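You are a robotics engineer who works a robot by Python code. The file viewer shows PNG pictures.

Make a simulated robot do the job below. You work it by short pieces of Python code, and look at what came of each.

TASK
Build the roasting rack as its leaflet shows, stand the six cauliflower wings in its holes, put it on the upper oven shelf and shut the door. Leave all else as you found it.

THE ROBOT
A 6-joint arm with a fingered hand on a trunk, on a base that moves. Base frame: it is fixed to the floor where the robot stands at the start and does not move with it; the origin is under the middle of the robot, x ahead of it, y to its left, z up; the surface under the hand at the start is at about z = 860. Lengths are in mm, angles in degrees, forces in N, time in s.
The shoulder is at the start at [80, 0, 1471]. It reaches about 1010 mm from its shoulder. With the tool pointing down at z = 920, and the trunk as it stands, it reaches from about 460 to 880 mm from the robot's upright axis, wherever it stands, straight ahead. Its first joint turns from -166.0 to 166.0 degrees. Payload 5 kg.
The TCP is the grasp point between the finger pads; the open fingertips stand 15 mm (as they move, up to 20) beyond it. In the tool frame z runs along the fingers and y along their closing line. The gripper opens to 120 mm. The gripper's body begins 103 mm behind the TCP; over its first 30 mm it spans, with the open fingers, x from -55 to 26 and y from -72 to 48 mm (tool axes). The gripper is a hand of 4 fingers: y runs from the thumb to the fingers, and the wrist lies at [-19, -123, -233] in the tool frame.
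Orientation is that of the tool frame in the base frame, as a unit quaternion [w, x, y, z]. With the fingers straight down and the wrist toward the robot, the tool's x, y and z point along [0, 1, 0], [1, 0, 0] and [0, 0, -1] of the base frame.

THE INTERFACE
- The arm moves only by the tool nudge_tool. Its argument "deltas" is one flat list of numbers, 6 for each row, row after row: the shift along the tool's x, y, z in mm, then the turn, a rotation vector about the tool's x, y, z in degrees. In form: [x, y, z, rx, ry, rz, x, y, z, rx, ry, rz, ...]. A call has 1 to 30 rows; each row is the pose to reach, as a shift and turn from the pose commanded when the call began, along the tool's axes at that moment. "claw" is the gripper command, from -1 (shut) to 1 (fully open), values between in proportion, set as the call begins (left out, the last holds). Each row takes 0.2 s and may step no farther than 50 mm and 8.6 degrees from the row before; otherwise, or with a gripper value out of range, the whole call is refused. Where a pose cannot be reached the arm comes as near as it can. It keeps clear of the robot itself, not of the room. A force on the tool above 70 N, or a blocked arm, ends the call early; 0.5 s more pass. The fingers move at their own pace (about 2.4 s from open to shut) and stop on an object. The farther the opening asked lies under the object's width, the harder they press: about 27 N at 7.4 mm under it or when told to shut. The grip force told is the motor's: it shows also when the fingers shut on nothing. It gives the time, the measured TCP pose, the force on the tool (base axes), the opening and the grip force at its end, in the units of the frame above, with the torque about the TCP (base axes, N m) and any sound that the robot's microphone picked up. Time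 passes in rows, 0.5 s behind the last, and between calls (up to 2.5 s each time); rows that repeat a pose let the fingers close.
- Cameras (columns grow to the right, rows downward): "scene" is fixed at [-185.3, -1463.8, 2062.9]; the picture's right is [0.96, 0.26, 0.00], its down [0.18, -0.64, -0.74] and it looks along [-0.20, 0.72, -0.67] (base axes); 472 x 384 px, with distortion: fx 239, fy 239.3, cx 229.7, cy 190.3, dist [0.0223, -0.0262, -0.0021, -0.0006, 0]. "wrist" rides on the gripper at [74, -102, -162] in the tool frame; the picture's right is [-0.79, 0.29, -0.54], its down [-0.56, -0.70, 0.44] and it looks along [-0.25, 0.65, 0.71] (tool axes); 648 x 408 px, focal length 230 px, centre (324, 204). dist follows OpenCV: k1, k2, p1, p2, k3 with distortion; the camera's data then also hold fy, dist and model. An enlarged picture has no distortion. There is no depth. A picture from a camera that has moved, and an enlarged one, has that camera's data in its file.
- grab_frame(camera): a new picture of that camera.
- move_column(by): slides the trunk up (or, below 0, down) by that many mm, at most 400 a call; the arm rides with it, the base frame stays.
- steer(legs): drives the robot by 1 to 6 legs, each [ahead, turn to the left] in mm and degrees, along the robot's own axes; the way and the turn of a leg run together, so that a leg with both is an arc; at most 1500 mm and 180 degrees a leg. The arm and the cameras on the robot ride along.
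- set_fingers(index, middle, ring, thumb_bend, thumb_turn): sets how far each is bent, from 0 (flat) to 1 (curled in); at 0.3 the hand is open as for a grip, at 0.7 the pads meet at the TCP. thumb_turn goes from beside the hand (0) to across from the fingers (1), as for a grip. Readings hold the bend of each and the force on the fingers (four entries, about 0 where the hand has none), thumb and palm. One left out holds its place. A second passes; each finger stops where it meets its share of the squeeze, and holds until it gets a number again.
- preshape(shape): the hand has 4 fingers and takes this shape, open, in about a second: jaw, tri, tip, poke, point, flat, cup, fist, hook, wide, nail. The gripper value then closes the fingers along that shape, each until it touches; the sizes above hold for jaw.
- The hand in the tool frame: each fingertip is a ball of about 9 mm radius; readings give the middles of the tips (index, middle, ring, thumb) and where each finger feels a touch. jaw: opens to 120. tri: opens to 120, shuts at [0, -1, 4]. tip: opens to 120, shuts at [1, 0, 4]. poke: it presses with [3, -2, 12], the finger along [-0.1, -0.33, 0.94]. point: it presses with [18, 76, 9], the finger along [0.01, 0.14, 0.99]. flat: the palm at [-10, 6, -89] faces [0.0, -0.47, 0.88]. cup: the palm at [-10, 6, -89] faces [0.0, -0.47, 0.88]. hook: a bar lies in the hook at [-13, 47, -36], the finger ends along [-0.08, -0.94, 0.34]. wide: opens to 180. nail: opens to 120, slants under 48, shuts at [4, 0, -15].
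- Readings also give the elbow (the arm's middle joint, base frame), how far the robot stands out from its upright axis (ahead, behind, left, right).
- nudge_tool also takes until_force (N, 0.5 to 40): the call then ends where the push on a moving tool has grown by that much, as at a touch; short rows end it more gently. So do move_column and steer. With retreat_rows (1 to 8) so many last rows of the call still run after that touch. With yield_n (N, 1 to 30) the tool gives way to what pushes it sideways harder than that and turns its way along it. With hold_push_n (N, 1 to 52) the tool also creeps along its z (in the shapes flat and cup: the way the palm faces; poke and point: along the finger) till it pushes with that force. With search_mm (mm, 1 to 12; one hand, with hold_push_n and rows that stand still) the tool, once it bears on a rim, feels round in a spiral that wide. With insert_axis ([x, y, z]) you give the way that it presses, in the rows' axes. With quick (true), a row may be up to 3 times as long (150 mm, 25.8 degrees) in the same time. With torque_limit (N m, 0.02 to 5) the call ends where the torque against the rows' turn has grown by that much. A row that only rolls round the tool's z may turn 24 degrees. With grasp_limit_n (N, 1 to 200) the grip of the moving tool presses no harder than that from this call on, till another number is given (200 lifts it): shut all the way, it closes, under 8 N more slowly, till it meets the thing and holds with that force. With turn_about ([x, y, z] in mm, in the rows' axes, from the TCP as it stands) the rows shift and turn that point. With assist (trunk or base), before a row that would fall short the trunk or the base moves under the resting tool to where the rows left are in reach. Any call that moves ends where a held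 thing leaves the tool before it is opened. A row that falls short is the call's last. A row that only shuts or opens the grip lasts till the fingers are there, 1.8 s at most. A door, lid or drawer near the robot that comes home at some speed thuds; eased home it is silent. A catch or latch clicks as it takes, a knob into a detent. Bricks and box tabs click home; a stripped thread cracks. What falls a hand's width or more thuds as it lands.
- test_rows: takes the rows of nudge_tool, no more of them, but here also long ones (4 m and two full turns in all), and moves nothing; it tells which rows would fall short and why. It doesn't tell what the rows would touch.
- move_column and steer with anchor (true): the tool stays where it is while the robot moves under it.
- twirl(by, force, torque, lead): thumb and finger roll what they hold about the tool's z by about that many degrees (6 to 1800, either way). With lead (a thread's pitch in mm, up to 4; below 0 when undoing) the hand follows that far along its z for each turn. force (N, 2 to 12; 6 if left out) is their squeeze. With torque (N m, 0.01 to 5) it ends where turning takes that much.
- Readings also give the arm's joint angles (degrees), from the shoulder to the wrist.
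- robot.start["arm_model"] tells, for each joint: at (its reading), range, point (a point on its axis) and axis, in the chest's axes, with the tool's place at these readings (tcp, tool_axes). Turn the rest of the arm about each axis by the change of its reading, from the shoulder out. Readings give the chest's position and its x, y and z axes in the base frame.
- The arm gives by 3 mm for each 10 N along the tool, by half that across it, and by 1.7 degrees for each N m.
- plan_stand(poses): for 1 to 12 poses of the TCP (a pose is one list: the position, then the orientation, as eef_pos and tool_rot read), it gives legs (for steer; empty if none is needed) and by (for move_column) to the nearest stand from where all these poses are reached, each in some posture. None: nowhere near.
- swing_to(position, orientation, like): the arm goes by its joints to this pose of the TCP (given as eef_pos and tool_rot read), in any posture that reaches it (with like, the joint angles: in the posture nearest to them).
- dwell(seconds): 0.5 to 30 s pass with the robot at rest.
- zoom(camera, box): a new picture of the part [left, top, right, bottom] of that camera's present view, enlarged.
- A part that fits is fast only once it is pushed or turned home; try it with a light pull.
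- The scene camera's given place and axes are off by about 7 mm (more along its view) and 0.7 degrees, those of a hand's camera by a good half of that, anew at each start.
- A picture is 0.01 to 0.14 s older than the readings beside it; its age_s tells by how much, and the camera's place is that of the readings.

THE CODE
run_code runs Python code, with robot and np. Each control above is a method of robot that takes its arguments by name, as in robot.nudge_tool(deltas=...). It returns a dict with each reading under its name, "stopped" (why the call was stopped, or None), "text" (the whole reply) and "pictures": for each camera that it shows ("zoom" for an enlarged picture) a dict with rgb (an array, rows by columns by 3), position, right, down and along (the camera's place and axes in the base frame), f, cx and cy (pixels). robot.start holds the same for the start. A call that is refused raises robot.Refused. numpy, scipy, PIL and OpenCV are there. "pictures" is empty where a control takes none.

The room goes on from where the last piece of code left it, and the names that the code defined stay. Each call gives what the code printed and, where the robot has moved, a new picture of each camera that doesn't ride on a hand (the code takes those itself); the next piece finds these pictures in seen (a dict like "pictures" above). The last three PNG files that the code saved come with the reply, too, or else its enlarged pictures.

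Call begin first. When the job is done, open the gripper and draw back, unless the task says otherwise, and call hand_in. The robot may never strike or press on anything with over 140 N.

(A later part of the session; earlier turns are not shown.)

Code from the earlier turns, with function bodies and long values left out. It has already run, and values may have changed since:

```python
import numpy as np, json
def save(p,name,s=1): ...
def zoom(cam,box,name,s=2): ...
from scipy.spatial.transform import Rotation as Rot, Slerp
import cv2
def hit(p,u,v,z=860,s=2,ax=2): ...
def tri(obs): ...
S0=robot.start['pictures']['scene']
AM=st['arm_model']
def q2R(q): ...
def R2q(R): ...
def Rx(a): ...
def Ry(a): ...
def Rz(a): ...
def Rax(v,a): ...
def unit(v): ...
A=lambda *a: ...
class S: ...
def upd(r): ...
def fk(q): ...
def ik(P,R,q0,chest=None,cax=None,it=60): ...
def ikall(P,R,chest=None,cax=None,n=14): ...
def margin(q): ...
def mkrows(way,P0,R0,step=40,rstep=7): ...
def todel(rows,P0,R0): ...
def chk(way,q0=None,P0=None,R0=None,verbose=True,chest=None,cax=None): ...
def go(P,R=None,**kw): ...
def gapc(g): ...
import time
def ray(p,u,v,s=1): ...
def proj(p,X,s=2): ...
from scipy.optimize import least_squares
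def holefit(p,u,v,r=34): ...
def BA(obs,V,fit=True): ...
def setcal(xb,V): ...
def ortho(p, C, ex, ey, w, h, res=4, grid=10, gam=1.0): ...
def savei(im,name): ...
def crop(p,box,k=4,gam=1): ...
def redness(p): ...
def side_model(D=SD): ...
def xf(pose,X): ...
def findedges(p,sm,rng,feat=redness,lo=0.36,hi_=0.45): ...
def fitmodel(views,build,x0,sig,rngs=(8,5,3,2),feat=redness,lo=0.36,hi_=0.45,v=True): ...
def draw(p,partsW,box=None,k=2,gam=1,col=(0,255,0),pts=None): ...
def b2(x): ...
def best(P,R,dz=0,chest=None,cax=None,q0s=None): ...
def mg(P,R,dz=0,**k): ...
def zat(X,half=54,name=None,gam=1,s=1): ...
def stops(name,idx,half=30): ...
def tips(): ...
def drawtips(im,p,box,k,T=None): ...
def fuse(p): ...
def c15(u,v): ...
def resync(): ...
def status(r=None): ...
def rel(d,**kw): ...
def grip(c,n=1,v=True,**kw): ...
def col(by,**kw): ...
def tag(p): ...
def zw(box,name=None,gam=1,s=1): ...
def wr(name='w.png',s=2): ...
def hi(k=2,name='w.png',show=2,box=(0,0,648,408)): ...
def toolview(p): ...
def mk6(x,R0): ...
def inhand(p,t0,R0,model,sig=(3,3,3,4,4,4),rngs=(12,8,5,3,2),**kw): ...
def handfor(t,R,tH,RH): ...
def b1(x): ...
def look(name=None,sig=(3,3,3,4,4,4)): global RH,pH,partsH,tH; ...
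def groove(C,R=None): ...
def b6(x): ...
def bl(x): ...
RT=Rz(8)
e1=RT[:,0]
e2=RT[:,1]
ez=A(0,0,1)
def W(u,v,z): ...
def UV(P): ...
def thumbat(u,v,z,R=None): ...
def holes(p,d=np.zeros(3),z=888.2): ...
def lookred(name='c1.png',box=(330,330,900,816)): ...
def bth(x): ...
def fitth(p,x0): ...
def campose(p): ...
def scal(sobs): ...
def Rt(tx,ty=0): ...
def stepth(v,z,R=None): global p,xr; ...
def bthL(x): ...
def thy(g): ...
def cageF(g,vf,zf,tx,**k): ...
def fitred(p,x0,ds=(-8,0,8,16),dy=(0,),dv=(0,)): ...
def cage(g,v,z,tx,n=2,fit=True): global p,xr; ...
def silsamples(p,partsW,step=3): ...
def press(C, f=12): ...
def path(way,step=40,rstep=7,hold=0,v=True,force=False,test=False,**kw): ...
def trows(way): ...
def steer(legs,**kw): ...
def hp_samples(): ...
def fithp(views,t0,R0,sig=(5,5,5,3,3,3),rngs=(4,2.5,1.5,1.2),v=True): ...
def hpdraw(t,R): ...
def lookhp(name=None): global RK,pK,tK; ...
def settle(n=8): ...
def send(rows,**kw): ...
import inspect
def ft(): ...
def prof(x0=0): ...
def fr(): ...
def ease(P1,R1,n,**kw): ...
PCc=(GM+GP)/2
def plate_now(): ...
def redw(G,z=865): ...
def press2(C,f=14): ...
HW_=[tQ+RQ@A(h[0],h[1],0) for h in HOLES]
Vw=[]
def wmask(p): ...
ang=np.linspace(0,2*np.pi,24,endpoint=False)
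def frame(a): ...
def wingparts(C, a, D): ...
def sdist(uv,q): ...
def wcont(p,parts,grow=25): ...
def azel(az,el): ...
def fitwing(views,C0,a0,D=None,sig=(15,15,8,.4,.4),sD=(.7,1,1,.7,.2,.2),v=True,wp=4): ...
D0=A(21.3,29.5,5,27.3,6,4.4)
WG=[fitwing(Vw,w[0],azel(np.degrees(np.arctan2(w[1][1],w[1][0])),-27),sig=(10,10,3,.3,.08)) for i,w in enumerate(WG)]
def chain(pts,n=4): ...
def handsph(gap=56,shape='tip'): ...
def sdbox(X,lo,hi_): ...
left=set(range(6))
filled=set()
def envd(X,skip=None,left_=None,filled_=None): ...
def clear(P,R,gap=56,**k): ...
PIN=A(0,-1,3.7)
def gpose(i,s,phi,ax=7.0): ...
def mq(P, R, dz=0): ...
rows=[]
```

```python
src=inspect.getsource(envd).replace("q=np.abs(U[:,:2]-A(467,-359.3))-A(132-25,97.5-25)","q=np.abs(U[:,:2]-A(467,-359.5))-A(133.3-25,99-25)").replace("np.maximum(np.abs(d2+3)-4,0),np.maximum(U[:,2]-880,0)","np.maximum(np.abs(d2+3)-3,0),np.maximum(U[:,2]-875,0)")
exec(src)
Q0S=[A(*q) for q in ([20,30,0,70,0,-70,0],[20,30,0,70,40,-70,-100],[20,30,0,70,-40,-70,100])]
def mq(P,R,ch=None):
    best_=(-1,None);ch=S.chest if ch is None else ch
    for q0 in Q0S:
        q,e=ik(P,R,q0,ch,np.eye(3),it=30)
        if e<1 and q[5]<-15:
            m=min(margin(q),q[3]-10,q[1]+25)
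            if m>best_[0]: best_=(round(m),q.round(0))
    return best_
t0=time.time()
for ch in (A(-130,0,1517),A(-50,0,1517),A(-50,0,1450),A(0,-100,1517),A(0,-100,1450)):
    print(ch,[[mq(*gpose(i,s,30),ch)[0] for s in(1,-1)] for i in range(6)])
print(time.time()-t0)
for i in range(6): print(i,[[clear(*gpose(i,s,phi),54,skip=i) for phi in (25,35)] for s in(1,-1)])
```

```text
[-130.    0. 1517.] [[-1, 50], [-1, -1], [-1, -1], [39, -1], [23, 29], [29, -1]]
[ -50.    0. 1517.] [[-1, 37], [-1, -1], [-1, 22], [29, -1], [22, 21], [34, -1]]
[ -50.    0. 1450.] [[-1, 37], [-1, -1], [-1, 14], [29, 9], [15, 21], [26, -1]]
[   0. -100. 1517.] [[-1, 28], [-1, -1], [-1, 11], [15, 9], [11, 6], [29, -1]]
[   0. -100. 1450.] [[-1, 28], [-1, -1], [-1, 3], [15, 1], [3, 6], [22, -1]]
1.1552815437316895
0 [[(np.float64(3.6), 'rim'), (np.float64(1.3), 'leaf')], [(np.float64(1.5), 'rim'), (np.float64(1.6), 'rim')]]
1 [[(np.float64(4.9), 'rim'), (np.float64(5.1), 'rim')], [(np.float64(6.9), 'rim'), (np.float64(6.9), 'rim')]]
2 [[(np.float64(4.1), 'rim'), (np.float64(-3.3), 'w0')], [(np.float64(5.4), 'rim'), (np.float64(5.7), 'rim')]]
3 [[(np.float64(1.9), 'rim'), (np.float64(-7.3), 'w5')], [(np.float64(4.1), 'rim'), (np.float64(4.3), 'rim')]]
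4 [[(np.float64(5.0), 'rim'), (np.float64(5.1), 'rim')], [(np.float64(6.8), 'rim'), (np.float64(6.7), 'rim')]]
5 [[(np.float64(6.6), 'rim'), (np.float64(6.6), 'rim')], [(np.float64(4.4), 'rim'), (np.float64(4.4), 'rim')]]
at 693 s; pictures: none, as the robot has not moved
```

```python
for ch in (A(-130,0,1517),A(-50,0,1517),A(-50,0,1555),A(20,0,1555),A(20,0,1450),A(-50,-200,1517),A(-50,-350,1517)):
    print(ch,[[[mq(*gpose(i,s,phi),ch)[0] for phi in(0,10,20,30)] for s in(1,-1)] for i in (1,2)])
print(mq(*gpose(1,1,10),A(20,0,1450)),mq(*gpose(1,1,20),A(-50,-350,1517)))
def ppose(j,aT,CT,psi,h=9):
    # aT,CT: stem axis and head base in the tool; psi: heading of the tool's y
    yt=unit(A(0,1,0)-aT*aT[1]);Mt=np.c_[aT,yt,np.cross(aT,yt)];yw=azel(psi,0);Mw=np.c_[-ez,yw,np.cross(-ez,yw)]
    R=Mw@Mt.T;return HW_[j]+A(0,0,h)-R@CT,R
def nominal(i,s,phi):
    P,R=gpose(i,s,phi);C,a,_=WG[i];return R.T@a,R.T@(C-P)
for s,phi in((1,30),(-1,30),(1,10),(-1,15)):
    aT,CT=nominal(5,s,phi)
    for j in (1,4):
        print(s,phi,j,[(psi,mq(*ppose(j,aT,CT,psi))[0],clear(*ppose(j,aT,CT,psi),54,left_=[],filled_=set(range(6))-{j})[0].item()) for psi in(-82,-37,8,53,98)])
```

```text
[-130.    0. 1517.] [[[-1, -1, -1, -1], [-1, -1, -1, -1]], [[-1, -1, -1, -1], [40, 35, 28, -1]]]
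[ -50.    0. 1517.] [[[-1, -1, -1, -1], [-1, -1, -1, -1]], [[3, -1, -1, -1], [36, 30, 25, 22]]]
[ -50.    0. 1555.] [[[-1, -1, -1, -1], [-1, -1, -1, -1]], [[-1, -1, -1, -1], [37, 35, 31, 29]]]
[  20.    0. 1555.] [[[23, -1, -1, -1], [-1, -1, -1, -1]], [[10, -1, -1, -1], [27, 32, 28, 23]]]
[  20.    0. 1450.] [[[24, 22, -1, -1], [9, 11, -1, -1]], [[-1, -1, -1, -1], [27, 20, 14, 11]]]
[ -50. -200. 1517.] [[[40, 36, 19, -1], [-1, -1, -1, -1]], [[9, 8, 9, -1], [21, 15, 11, 9]]]
[ -50. -350. 1517.] [[[42, 40, 37, 26], [-1, -1, -1, -1]], [[16, 14, 15, -1], [13, 8, 6, 8]]]
(22, array([ 45.,  42.,   0.,  44.,  38., -93., -83.])) (37, array([ 14.,  29.,   0.,  55.,  42., -78., -55.]))
1 30 1 [(-82, 6, -5.4), (-37, 14, 3.8), (8, 32, -3.1), (53, 23, 3.8), (98, 32, -3.0)]
1 30 4 [(-82, -1, -3.0), (-37, 18, 3.8), (8, 20, -5.5), (53, 16, 3.8), (98, 20, -5.4)]
-1 30 1 [(-82, 26, -5.4), (-37, 20, 2.6), (8, 29, -3.1), (53, 23, 3.8), (98, -1, -3.0)]
-1 30 4 [(-82, 18, -3.0), (-37, 12, 3.8), (8, 27, -5.5), (53, 11, 2.6), (98, 2, -5.4)]
1 10 1 [(-82, -1, -5.8), (-37, 14, 5.4), (8, 37, -3.2), (53, 18, 1.2), (98, 22, -3.1)]
1 10 4 [(-82, -1, -3.1), (-37, 12, -0.6), (8, 21, -5.8), (53, 7, -0.5), (98, 20, -5.8)]
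-1 15 1 [(-82, 26, -12.5), (-37, 15, -7.4), (8, 31, -12.4), (53, 22, 3.7), (98, -1, -3.1)]
-1 15 4 [(-82, 11, -3.1), (-37, 10, 5.2), (8, 31, -5.4), (53, 10, -7.4), (98, -1, -12.5)]
at 693 s; pictures: none, as the robot has not moved
```

```python
upd(robot.preshape(shape='tip'));grip(gapc(55),7,v=False)
def hover(i,s,phi,h=45):
    P,R=gpose(i,s,phi)
    way=[(A(S.Pc[0],S.Pc[1],max(S.Pc[2],1010)),S.Rc),(A(P[0],P[1],1000),R),(P+A(0,0,h),R)]
    rows=mkrows(way,S.Pc,S.Rc);print('clear',min(clear(p_,r_,55) for p_,r_ in rows),chk(way,verbose=False))
    S.learn=True;path(way,test=True,v=False);go(P+A(0,0,h),R,v=False)
    p=hi(3,None);C,a,D=WG[i]
    WG[i]=fitwing([p,Vw[0],Vw[1],Vw[2]],C,a,sig=(10,10,3,.3,.08))
    c=proj(p,C,1)[0];b=[int(np.clip(c[0]-300,0,1944-600)),int(np.clip(c[1]-250,0,1224-500))];b+=[b[0]+600,b[1]+500]
    savei(draw(p,wingparts(*WG[i]),b,1.5),'a.png');return p
p=hover(5,1,25)
```

```text
clear (np.float64(24.8), 'w5') (0.0955356972942309, 9.765391776190953, np.float64(13.559914489408257), array([ 52.18,  29.63,   0.  ,  58.87,  42.47, -76.82, -40.31]))
views 3 med 0.64 C [ 440.6 -349.2  880.3] uv [ 387.7 -407.1  880.3] az 81.0 el -24.0 D [21.4 28.9  5.1 27.5  6.   4.3]
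at 700 s; pictures: scene, a.png
```

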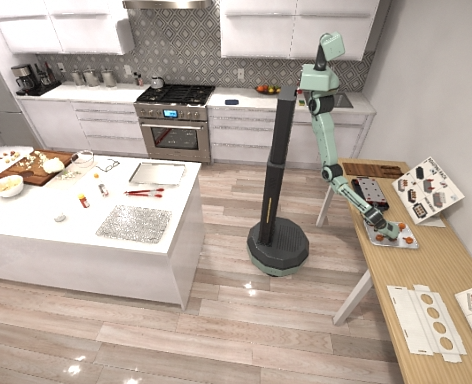

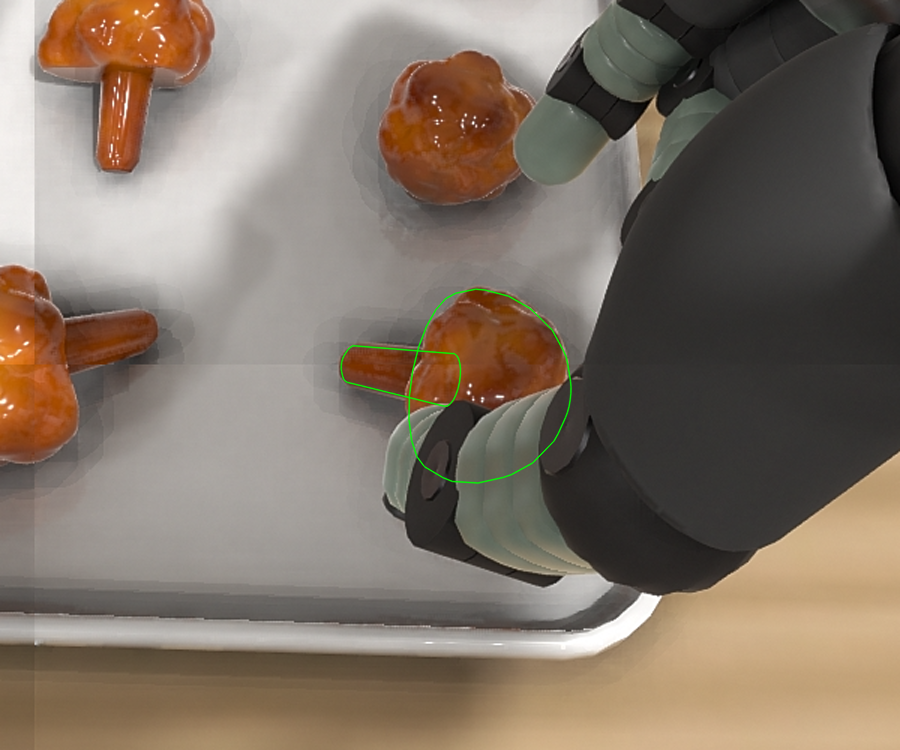

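```python
def wlook(name='a.png',parts=None,k=1.5):
    p=hi(2,None,box=(162,150,486,354));savei(drawtips(draw(p,parts or [],(350,150,1000,750),k),p,(350,150),k),name);return p
def pickdown(i,s,phi,lim=6):
    P,R=gpose(i,s,phi);print('clear',min(clear(P+A(0,0,h),R,55,skip=i) for h in(0,5,10,20,30)))
    go(P+A(0,0,25),R,v=False);S.learn=False
    r=go(P,R,step=5,until_force=2.5,v=False);print(S.err,r['stopped']);fr()
    return P,R
P,R=pickdown(5,1,25)
p=wlook('a.png',wingparts(*WG[5]))
grip(gapc(25),9,v=False,grasp_limit_n=6);fr()
p=wlook('b.png',wingparts(*WG[5]))
```

```text
clear (np.float64(5.0), 'rim')
(array([-0.35, -0.34,  0.56]), array([-0.18, -0.02, -0.35])) None
702.0 gap 55.2 grip 0.0 [0.0, 0.1, 0.1, 0.0, 0.0, 0.1] F [-0.4, 0.2, 0.0] T [-0.02, -0.01, -0.02]
  tips [[0.1, 35.8, 4.9], [-11.5, -4.2, -55.8], [-32.8, -9.4, -64.7], [0.3, -37.5, 4.1]] 
  touch None
704.6 gap 37.6 grip 5.9 [5.0, 0.0, 0.0, 0.0, 5.3, 0.0] F [0.0, 0.07, 0.05] T [0.0, 0.0, 0.01]
  tips [[-0.8, 27.9, 4.5], [-12.5, -3.0, -69.3], [-32.8, -6.5, -77.7], [-0.1, -28.1, 3.8]] 
  touch [[1.7, 20.9, 4.5], None, None, [-0.7, -20.6, 4.4]]
at 705 s; pictures: scene, a.png, b.png
```

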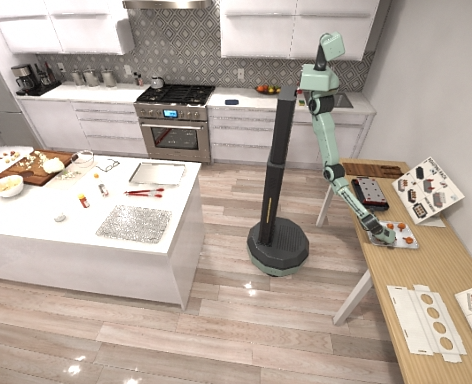

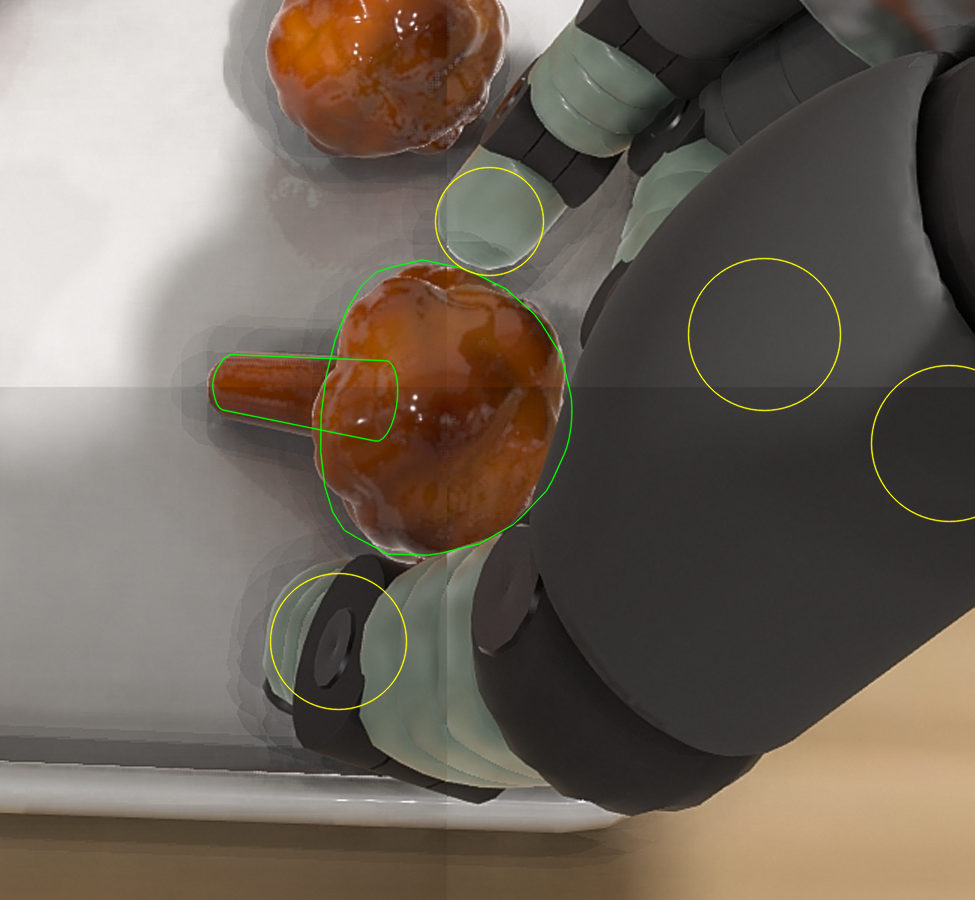

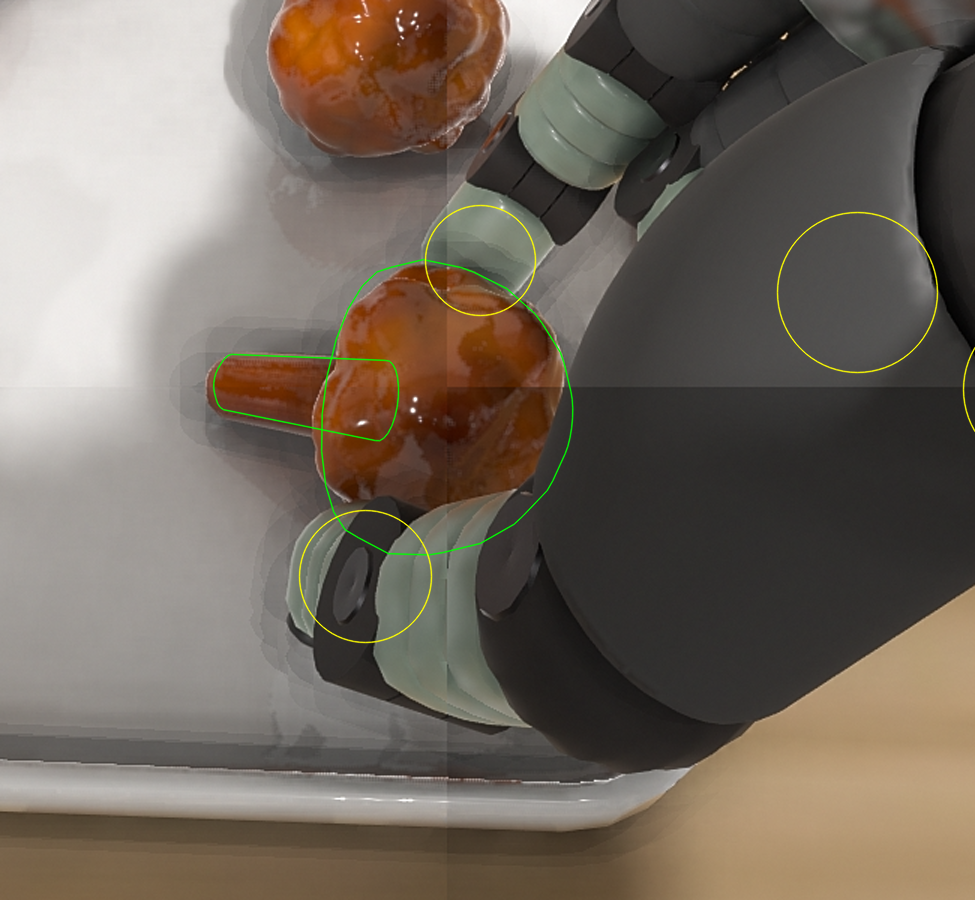

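```python
def setin(i):
    global CT,aT,DT
    C,a,DT=WG[i];R=(S.R+S.Rc)/2;R=Rot.from_matrix(R).as_matrix();CT=R.T@(C-(S.P+S.Pc)/2);aT=R.T@a;print('in hand',CT,aT)
def inw(): return wingparts(S.P+S.R@CT,S.R@aT,DT)
setin(5)
ease(S.Pc+A(0,0,70),S.Rc,8);fr()
p=hi(2,None,box=(162,150,486,354));pv=toolview(p)
savei(draw(pv,wingparts(CT,aT,DT),(350,150,1000,750),1.5),'a.png')
left.discard(5)
def options(js,psis=range(-82,110,15)):
    out=[]
    for j in js:
        for psi in psis:
            P,R=ppose(j,aT,CT,psi);c=clear(P,R,54);m=min(mq(P,R)[0],mq(P+A(0,0,50),R)[0])
            if m>=10: out.append((j,psi,c[0].item(),c[1],m))
    return out
print(options([1,3,5]))
```

```text
in hand [ 4.54 -0.76  9.31] [ 0.65 -0.    0.76]
706.7 gap 37.6 grip 6.2 [5.1, 0.0, 0.0, 0.0, 5.2, 0.0] F [0.3, 0.8, -0.7] T [-0.02, 0.01, -0.01]
  tips [[-0.8, 27.9, 4.5], [-12.5, -3.0, -69.3], [-32.8, -6.5, -77.7], [-0.1, -28.1, 3.8]] 
  touch [[2.5, 21.1, 4.0], None, None, [-0.9, -21.2, 4.8]]
[(1, -22, 5.0, 'rack', 14), (1, -7, 5.3, 'rack', 23), (1, 8, 5.6, 'rack', 33), (1, 23, 5.6, 'rack', 28), (1, 38, 5.4, 'rack', 23), (1, 53, 5.0, 'rack', 20), (1, 68, 1.5, 'tab', 20), (1, 83, -1.4, 'tab', 22), (1, 98, -2.5, 'tab', 26), (3, -37, 5.0, 'rack', 10), (3, -22, 5.0, 'rack', 18), (3, -7, 5.4, 'rack', 27), (3, 8, 5.6, 'rack', 31), (3, 23, 5.6, 'rack', 25), (3, 38, 5.4, 'rack', 21), (3, 53, 5.0, 'rack', 19), (3, 68, 5.0, 'rack', 20), (3, 83, 5.0, 'rack', 23), (3, 98, 5.0, 'rack', 29), (5, -37, 5.0, 'rack', 14), (5, -22, 5.0, 'rack', 22), (5, -7, 5.4, 'rack', 32), (5, 8, 5.6, 'rack', 29), (5, 23, 5.6, 'rack', 24), (5, 38, 5.4, 'rack', 20), (5, 53, 5.0, 'rack', 20), (5, 68, 5.0, 'rack', 22), (5, 83, 5.0, 'rack', 26), (5, 98, -1.6, 'tab', 26)]
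at 707 s; pictures: scene, a.png
```

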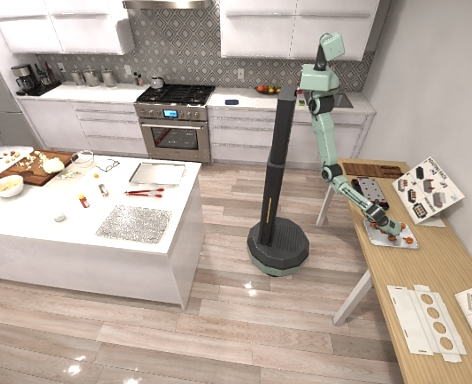

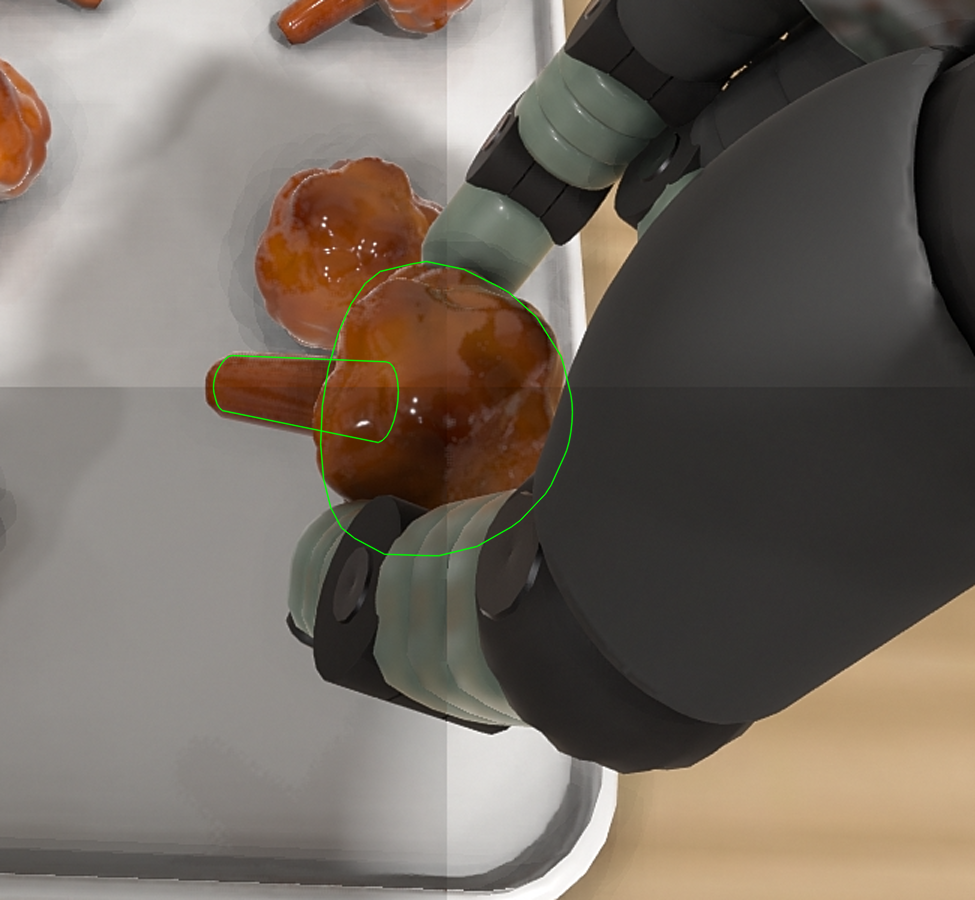

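```python
def szoom(X,half=22):
    u,v=proj(S0,X,1)[0] if S0['rgb'].shape[1]==472 else proj(S0,X,1)[0]
    return robot.zoom(camera='scene',box=[int(u-half),int(v-half*384/472),int(u+half),int(v+half*384/472)])['pictures']['zoom']
def ringp(c,r): return c+r*np.c_[np.cos(ang),np.sin(ang),0*ang]
def plook(j,name='a.png'):
    p=hi(2,None,box=(162,150,486,354))
    parts=wingparts(S.Pc+S.Rc@CT,S.Rc@aT,DT)
    pv=toolview(p);i1=draw(pv,wingparts(CT,aT,DT)[1:],(300,200,900,750),1.1)
    i1=draw(dict(p,rgb=i1,f=p['f']*1.1,cx=(p['cx']-300)*1.1,cy=(p['cy']-200)*1.1),[ringp(h_,8.7) for h_ in HW_ if (campose(p)[1][:,2]@(h_-campose(p)[0]))>20],None,1,col=(0,255,255))
    z=szoom(HW_[j]+A(0,0,25),20);c=proj(z,HW_[j]+A(0,0,25),1)[0];b=(int(c[0]-120),int(c[1]-120),int(c[0]+120),int(c[1]+120))
    i2=draw(z,parts[1:]+[ringp(HW_[j],8.7)],b,605/240.)
    savei(np.hstack([i1[:600],i2[:600]]),name);return p,z
def tohole(j,psi,h=34):
    P,R=ppose(j,aT,CT,psi,h)
    way=[(A(S.Pc[0],S.Pc[1],max(S.Pc[2],1000)),S.Rc),(A(P[0],P[1],1010),R),(P+A(0,0,20),R)]
    rows=mkrows(way,S.Pc,S.Rc);print('clear',min(clear(p_,r_,42) for p_,r_ in rows),chk(way,verbose=False))
    S.learn=True;path(way,test=True,v=False,step=30,rstep=6);go(P,R,step=10,v=False);print(S.err);fr()
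    return plook(j)
p,z=tohole(1,8)
```

```text
clear (np.float64(50.0), 'rack') (0.051836038105104135, 29.386091597000274, np.float64(11.008725376651839), array([-34.05,   9.8 ,   0.  ,  95.  , -47.78, -81.42,   9.15]))
(array([-2.25,  0.34,  1.47]), array([-0.11,  0.06, -0.1 ]))
712.1 gap 39.0 grip 6.1 [4.6, 0.0, 0.0, 0.2, 4.7, 0.0] F [0.3, 0.3, 0.0] T [0.01, 0.01, 0.0]
  tips [[-0.8, 27.9, 4.5], [-12.5, -3.0, -69.3], [-33.1, -4.1, -78.4], [0.2, -29.8, 2.5]] 
  touch [[1.3, 20.5, 5.0], None, None, [-1.5, -20.6, 4.9]]
at 712 s; pictures: scene, a.png
```

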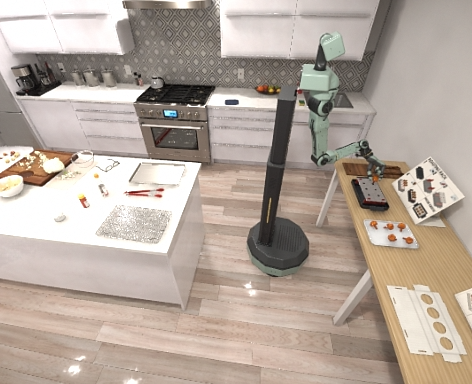

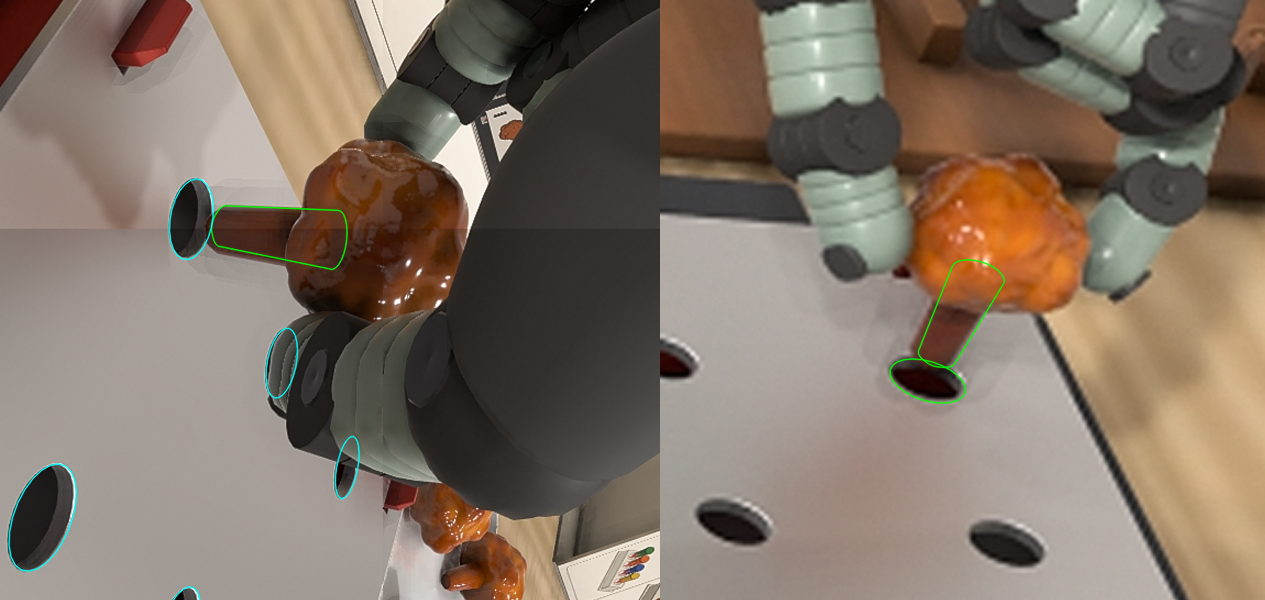

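```python
def putdown(j,psi,h=5,gap=53,d=(0,0,0)):
    P,R=ppose(j,aT,CT,psi,h);S.learn=False
    r=go(P+A(*d),R,step=2.5,until_force=1.5,v=False);print('h',(S.P+S.R@CT-HW_[j]).round(1),r['stopped']);fr()
    return r
def release(j,gap=53):
    grip(gapc(gap),5,v=False);fr();S.learn=True
    rel((0,0,25),step=8,v=False,until_force=3);print(S.r['stopped']);rel((0,0,40),step=20,v=False);filled.add(j)
    z=szoom(PCc+A(0,0,45),32);p=hi(2,None)
    savei(np.hstack([cv2.resize(p['rgb'][100:816,150:1000],(712,600)),cv2.resize(z['rgb'],(737,600))]),'b.png')
r=putdown(1,8);plook(1)
if (S.P+S.R@CT-HW_[1])[2]<11: release(1)
```

```text
h [0.  0.8 4.5] None
715.0 gap 39.0 grip 5.7 [4.5, 0.1, 0.0, 0.0, 4.7, 0.0] F [-0.3, 0.1, 0.6] T [0.02, 0.02, -0.02]
  tips [[-0.8, 27.9, 4.5], [-12.5, -3.0, -69.3], [-33.1, -4.1, -78.4], [0.2, -29.8, 2.5]] 
  touch [[1.2, 20.6, 4.5], None, None, [-1.4, -20.5, 5.5]]
717.2 gap 52.6 grip 0.1 [0.1, 0.0, 0.0, 0.0, 0.0, 0.0] F [0.06, 0.05, -0.05] T [-0.02, 0.01, 0.01]
  tips [[0.2, 35.1, 4.7], [-12.2, -4.7, -56.9], [-33.5, -8.2, -66.0], [-0.3, -36.5, 2.9]] 
  touch None
None
at 719 s; pictures: scene, a.png, b.png
```

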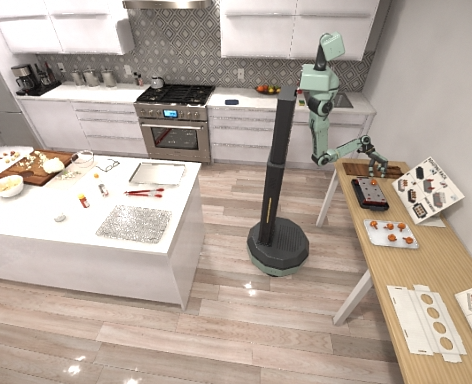

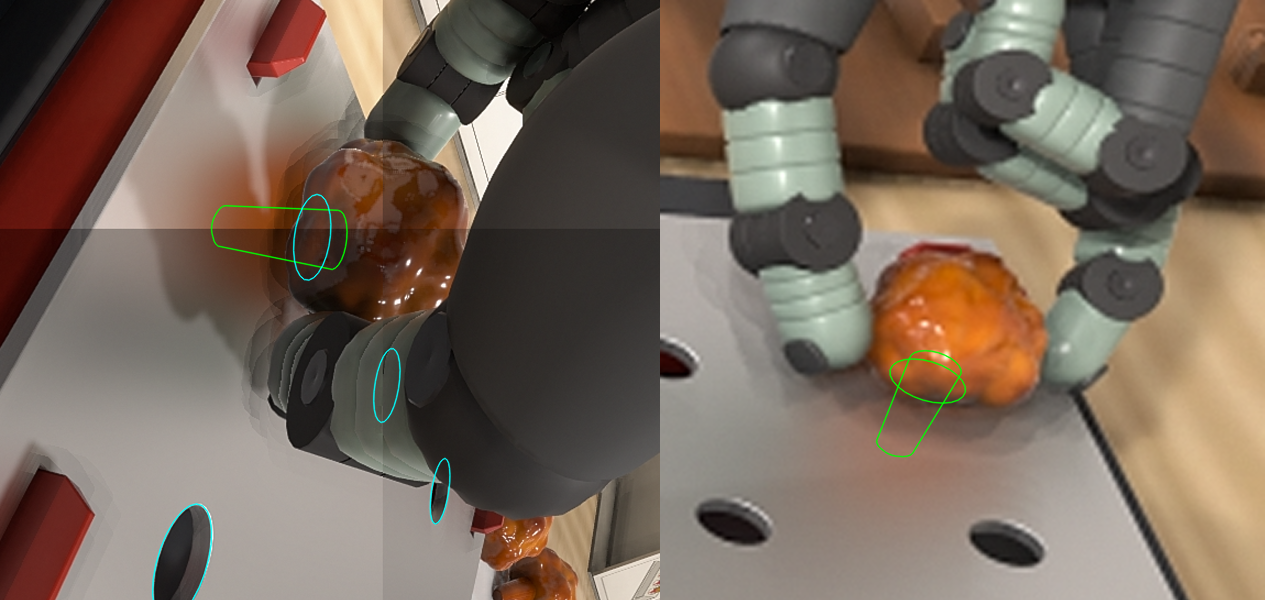

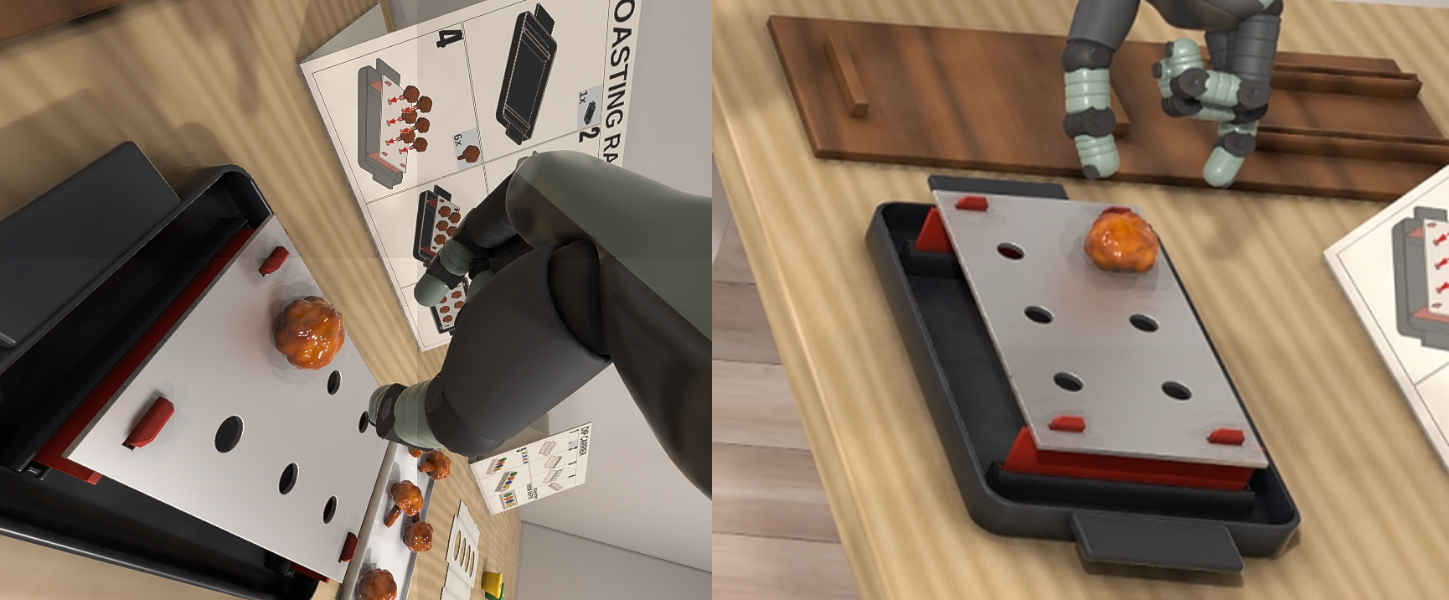

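```python
def getwing(i,s,phi):
    grip(gapc(55),2,v=False)
    hover(i,s,phi);P,R=pickdown(i,s,phi)
    if S.r['stopped']: wlook('b.png',wingparts(*WG[i]));return False
    setin(i)
    grip(gapc(25),9,v=False,grasp_limit_n=6);fr()
    if not 32<S.r['finger_gap']<50: wlook('b.png',wingparts(*WG[i]));return False
    ease(S.Pc+A(0,0,70),S.Rc,8);fr();left.discard(i)
    p=hi(2,None,box=(162,150,486,354));savei(draw(toolview(p),wingparts(CT,aT,DT),(350,150,1000,750),1.3),'b.png');return True
if getwing(4,1,28): print(options([3]))
```

```text
clear (np.float64(24.8), 'w4') (0.005325379660230151, 9.24593025917352, np.float64(6.290133160539788), array([  9.18,  14.32,   0.  ,  81.2 , -45.42, -97.94, 131.56]))
views 3 med 0.76 C [ 426.4 -256.9  879.2] uv [ 386.5 -313.8  879.2] az -47.0 el -22.0 D [20.7 29.   4.8 27.2  6.   4.4]
clear (np.float64(4.0), 'rim')
(array([0.83, 0.37, 0.06]), array([-0.27,  0.08, -0.18])) None
728.4 gap 54.1 grip 0.0 [0.0, 0.1, 0.0, 0.0, 0.0, 0.0] F [0.0, -0.8, -0.7] T [0.01, -0.02, 0.01]
  tips [[0.2, 36.3, 5.6], [-12.2, -4.7, -56.9], [-33.5, -8.2, -66.0], [-0.3, -36.6, 2.8]] 
  touch None
in hand [ 4.38 -0.6   9.  ] [ 0.65 -0.    0.76]
731.0 gap 38.3 grip 6.2 [5.3, 0.0, 0.0, 0.0, 5.5, 0.0] F [-0.02, 0.08, 0.21] T [0.01, -0.01, 0.05]
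  tips [[0.9, 27.9, 5.1], [-11.5, -3.1, -69.4], [-33.4, -4.4, -78.2], [0.4, -30.5, 4.5]] 
  touch [[1.8, 21.3, 5.9], None, None, [0.0, -22.4, 3.7]]
733.0 gap 38.3 grip 6.1 [5.3, 0.1, 0.0, 0.1, 5.6, 0.0] F [-0.2, 0.3, -0.7] T [0.01, 0.02, 0.02]
  tips [[0.9, 27.9, 5.1], [-11.5, -3.1, -69.4], [-33.4, -4.4, -78.2], [0.4, -30.5, 4.5]] 
  touch [[1.7, 21.1, 5.6], None, None, [-1.5, -22.0, 3.6]]
[(3, -22, 4.6, 'rack', 18), (3, -7, 4.9, 'rack', 27), (3, 8, 5.2, 'rack', 31), (3, 23, 5.2, 'rack', 25), (3, 38, 5.0, 'rack', 21), (3, 53, 4.3, 'h1', 19), (3, 68, -2.6, 'h1', 20), (3, 83, -5.6, 'h1', 24), (3, 98, -5.1, 'h1', 29)]
at 733 s; pictures: scene, a.png, b.png
```

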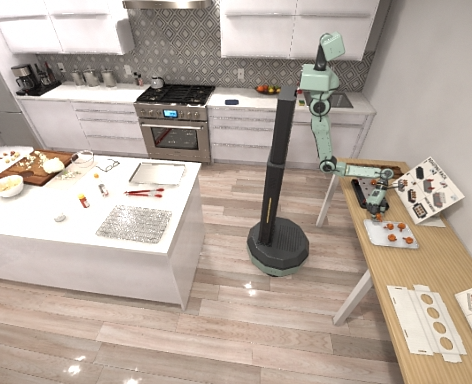

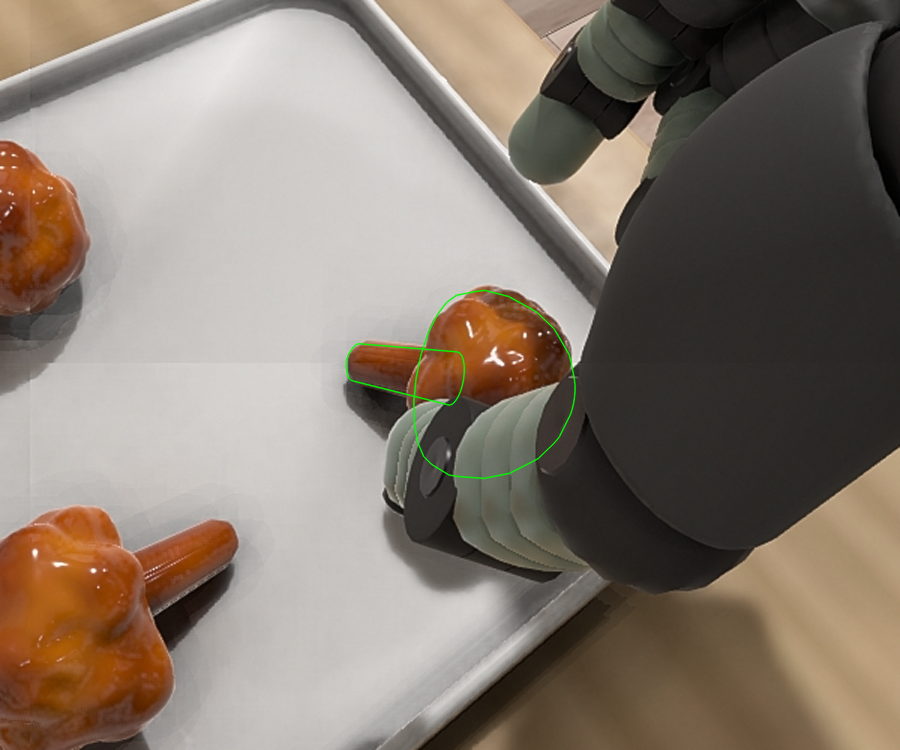

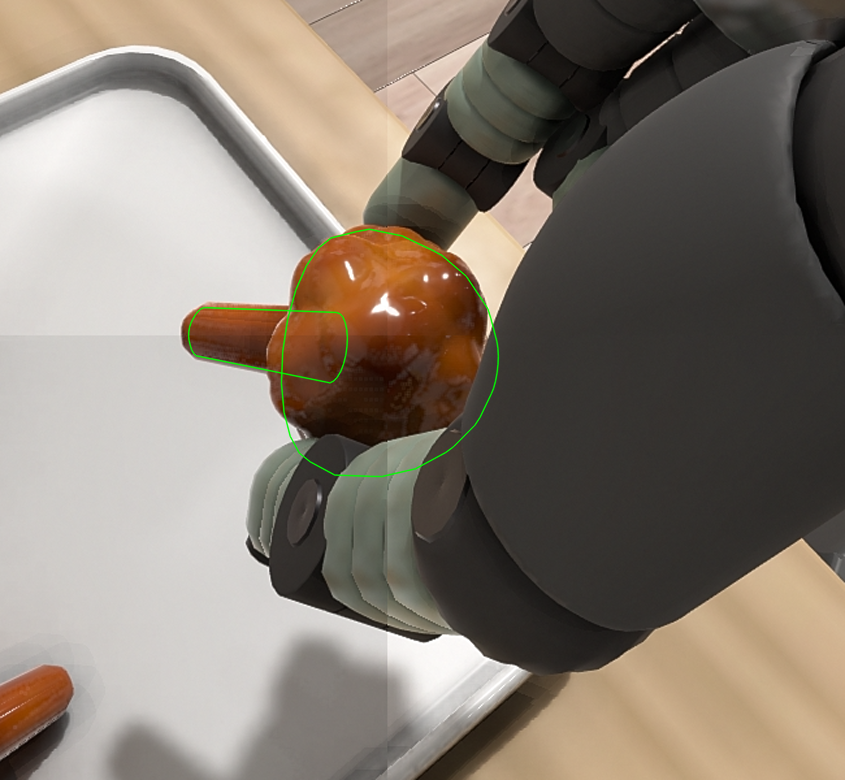

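```python
p,z=tohole(3,8)
```

```text
clear (np.float64(49.6), 'rack') (0.0017123670293584746, 8.933164824902406, np.float64(6.729666538860644), array([-26.13,   6.55,   0.  ,  99.5 , -44.2 , -76.78,   2.96]))
(array([-0.31,  0.15,  0.61]), array([ 0.16,  0.09, -0.12]))
740.8 gap 39.1 grip 6.7 [5.9, 0.0, 0.0, 0.0, 6.2, 0.1] F [-0.3, 0.0, -0.8] T [0.0, 0.02, 0.02]
  tips [[0.9, 28.3, 5.0], [-11.5, -3.1, -69.4], [-33.4, -4.4, -78.2], [-0.2, -28.9, 2.2]] 
  touch [[1.8, 21.4, 6.3], None, None, [-0.9, -22.2, 3.9]]
at 741 s; pictures: scene, a.png
```

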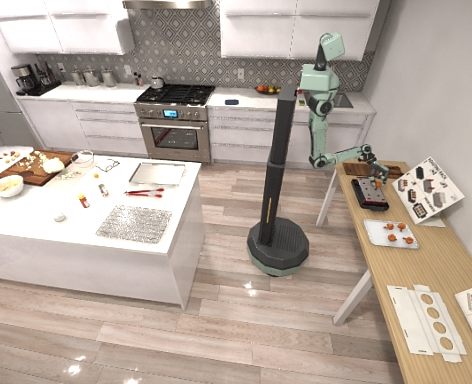

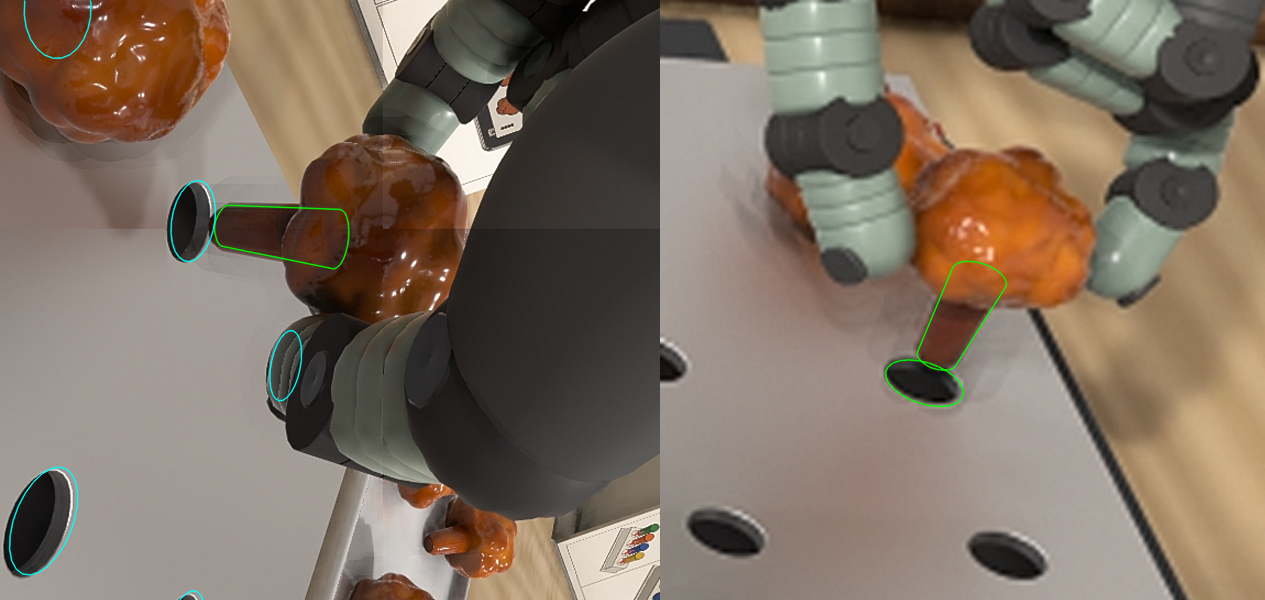

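```python
r=putdown(3,8);plook(3)
if (S.P+S.R@CT-HW_[3])[2]<11: release(3)
```

```text
h [0.2 0.1 5.2] None
743.6 gap 39.1 grip 6.2 [5.8, 0.1, 0.1, 0.0, 6.3, 0.0] F [0.4, 0.0, -0.4] T [-0.03, 0.03, 0.03]
  tips [[0.9, 28.3, 5.0], [-11.5, -3.1, -69.4], [-33.4, -4.4, -78.2], [-0.2, -28.9, 2.2]] 
  touch [[2.5, 20.6, 5.9], None, None, [-1.2, -21.4, 4.2]]
745.7 gap 52.7 grip 0.1 [0.0, 0.1, 0.0, 0.0, 0.1, 0.0] F [-0.05, 0.19, -0.07] T [0.01, -0.03, 0.0]
  tips [[-0.2, 35.0, 5.9], [-10.8, -5.3, -56.0], [-32.8, -8.1, -64.7], [0.3, -35.9, 2.2]] 
  touch None
None
at 748 s; pictures: scene, a.png, b.png
```

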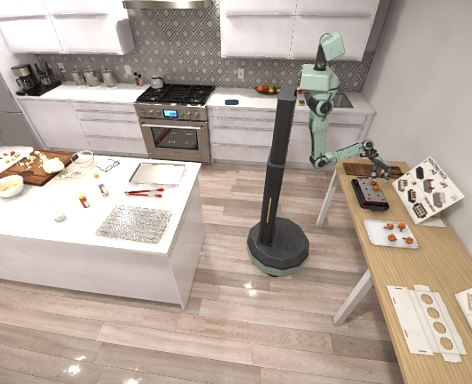

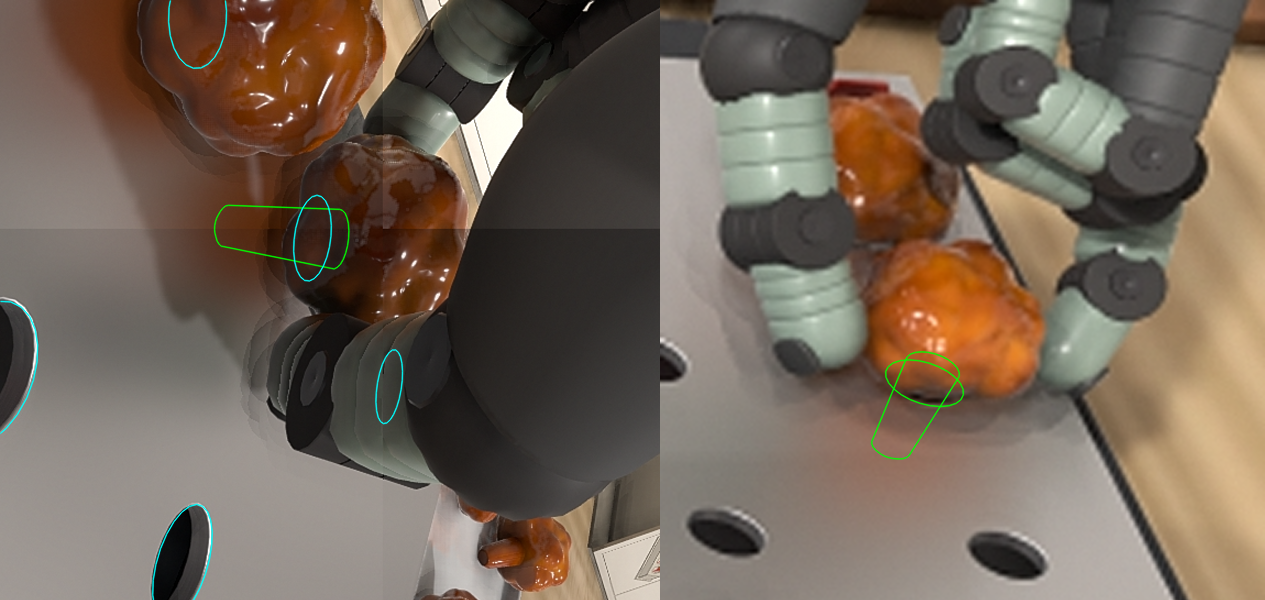

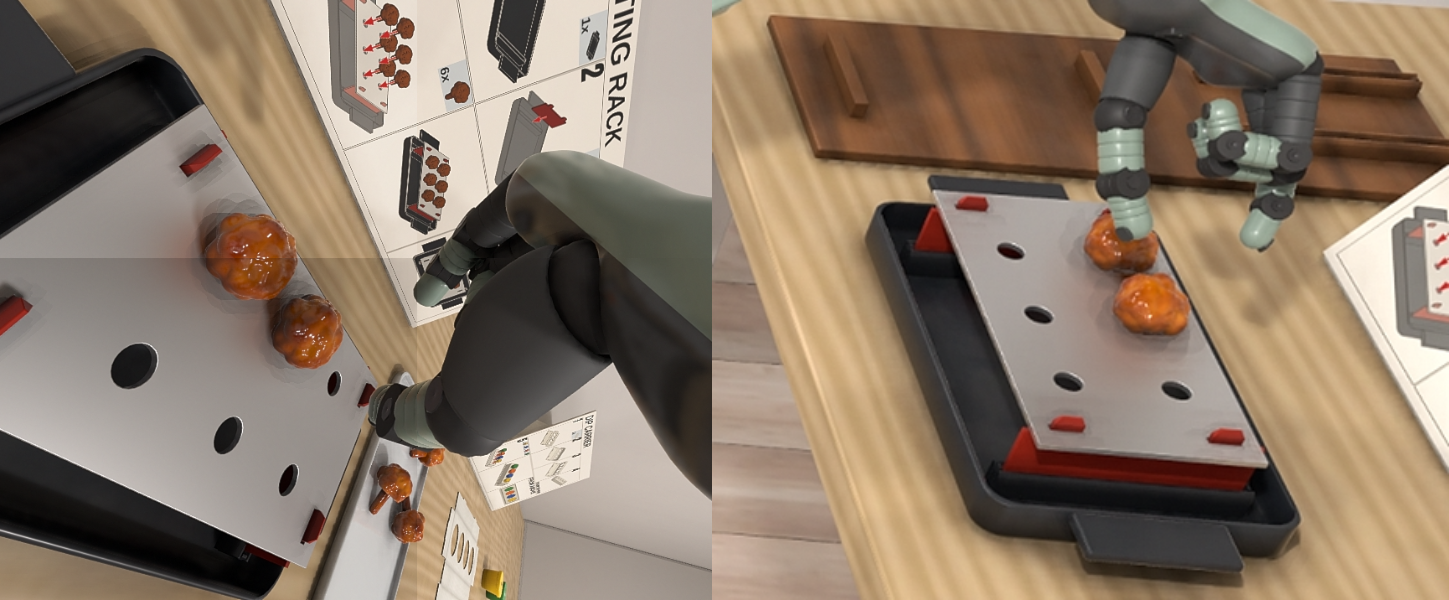

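```python
import itertools
def clear2(P,R,gap,fl):
    s=handsph(gap);ds=envd(P+s[:,:3]@R.T,left_=[],filled_=fl);m={n:(d-s[:,3]).min() for n,d in ds.items()}
    m['rack']+=4;m['tab']+=2;n=min(m,key=m.get);return round(float(m[n]),1),n
G_={3:(1,28),2:(-1,20),0:(-1,30),1:(1,12)}
PS=list(range(-97,120,8));MQ={}
for i,(s,phi) in G_.items():
    a_,C_=nominal(i,s,phi)
    for j in (0,2,4,5):
        for psi in PS:
            P,R=ppose(j,a_,C_,psi,6);MQ[i,j,psi]=(P,R,min(mq(P,R)[0],mq(P+A(0,0,50),R)[0]))
import functools
@functools.lru_cache(None)
def bestpsi(i,j,fl):
    c=[(clear2(*MQ[i,j,psi][:2],53,fl),psi,MQ[i,j,psi][2]) for psi in PS if MQ[i,j,psi][2]>=10]
    return max(c) if c else ((-99,''),0,0)
res=[]
for wo in ((3,2,0,1),(3,0,2,1),(2,3,0,1),(0,2,3,1),(2,0,3,1),(0,3,2,1)):
  for ho in itertools.permutations((0,2,4,5)):
    fl=frozenset(filled);L=[]
    for i,j in zip(wo,ho): L.append((i,j)+bestpsi(i,j,fl));fl=fl|{j}
    res.append((min(l[2][0] for l in L),sum(l[2][0] for l in L),L))
res.sort(key=lambda r:r[:2],reverse=True)
for r_ in res[:6]: print(r_)
```

```text
(5.3, 23.8, [(3, 2, (5.3, 'rack'), 111, 15), (0, 5, (5.9, 'rack'), 15, 29), (2, 4, (6.3, 'rack'), -33, 11), (1, 0, (6.3, 'rack'), 47, 11)])
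(5.3, 23.8, [(0, 5, (5.9, 'rack'), 15, 29), (2, 2, (6.3, 'rack'), -73, 10), (3, 4, (5.3, 'rack'), 47, 13), (1, 0, (6.3, 'rack'), 47, 11)])
(5.3, 23.8, [(0, 5, (5.9, 'rack'), 15, 29), (2, 4, (6.3, 'rack'), -33, 11), (3, 2, (5.3, 'rack'), 63, 13), (1, 0, (6.3, 'rack'), 47, 11)])
(5.3, 23.8, [(2, 2, (6.3, 'rack'), -73, 10), (0, 5, (5.9, 'rack'), 15, 29), (3, 4, (5.3, 'rack'), 47, 13), (1, 0, (6.3, 'rack'), 47, 11)])
(5.3, 23.8, [(0, 5, (5.9, 'rack'), 15, 29), (3, 2, (5.3, 'rack'), 111, 15), (2, 4, (6.3, 'rack'), -33, 11), (1, 0, (6.3, 'rack'), 47, 11)])
(5.1, 23.799999999999997, [(3, 5, (6.1, 'rack'), 31, 23), (2, 2, (6.3, 'rack'), -73, 10), (0, 4, (5.1, 'rack'), -33, 12), (1, 0, (6.3, 'rack'), 47, 11)])
at 748 s; pictures: none, as the robot has not moved
```

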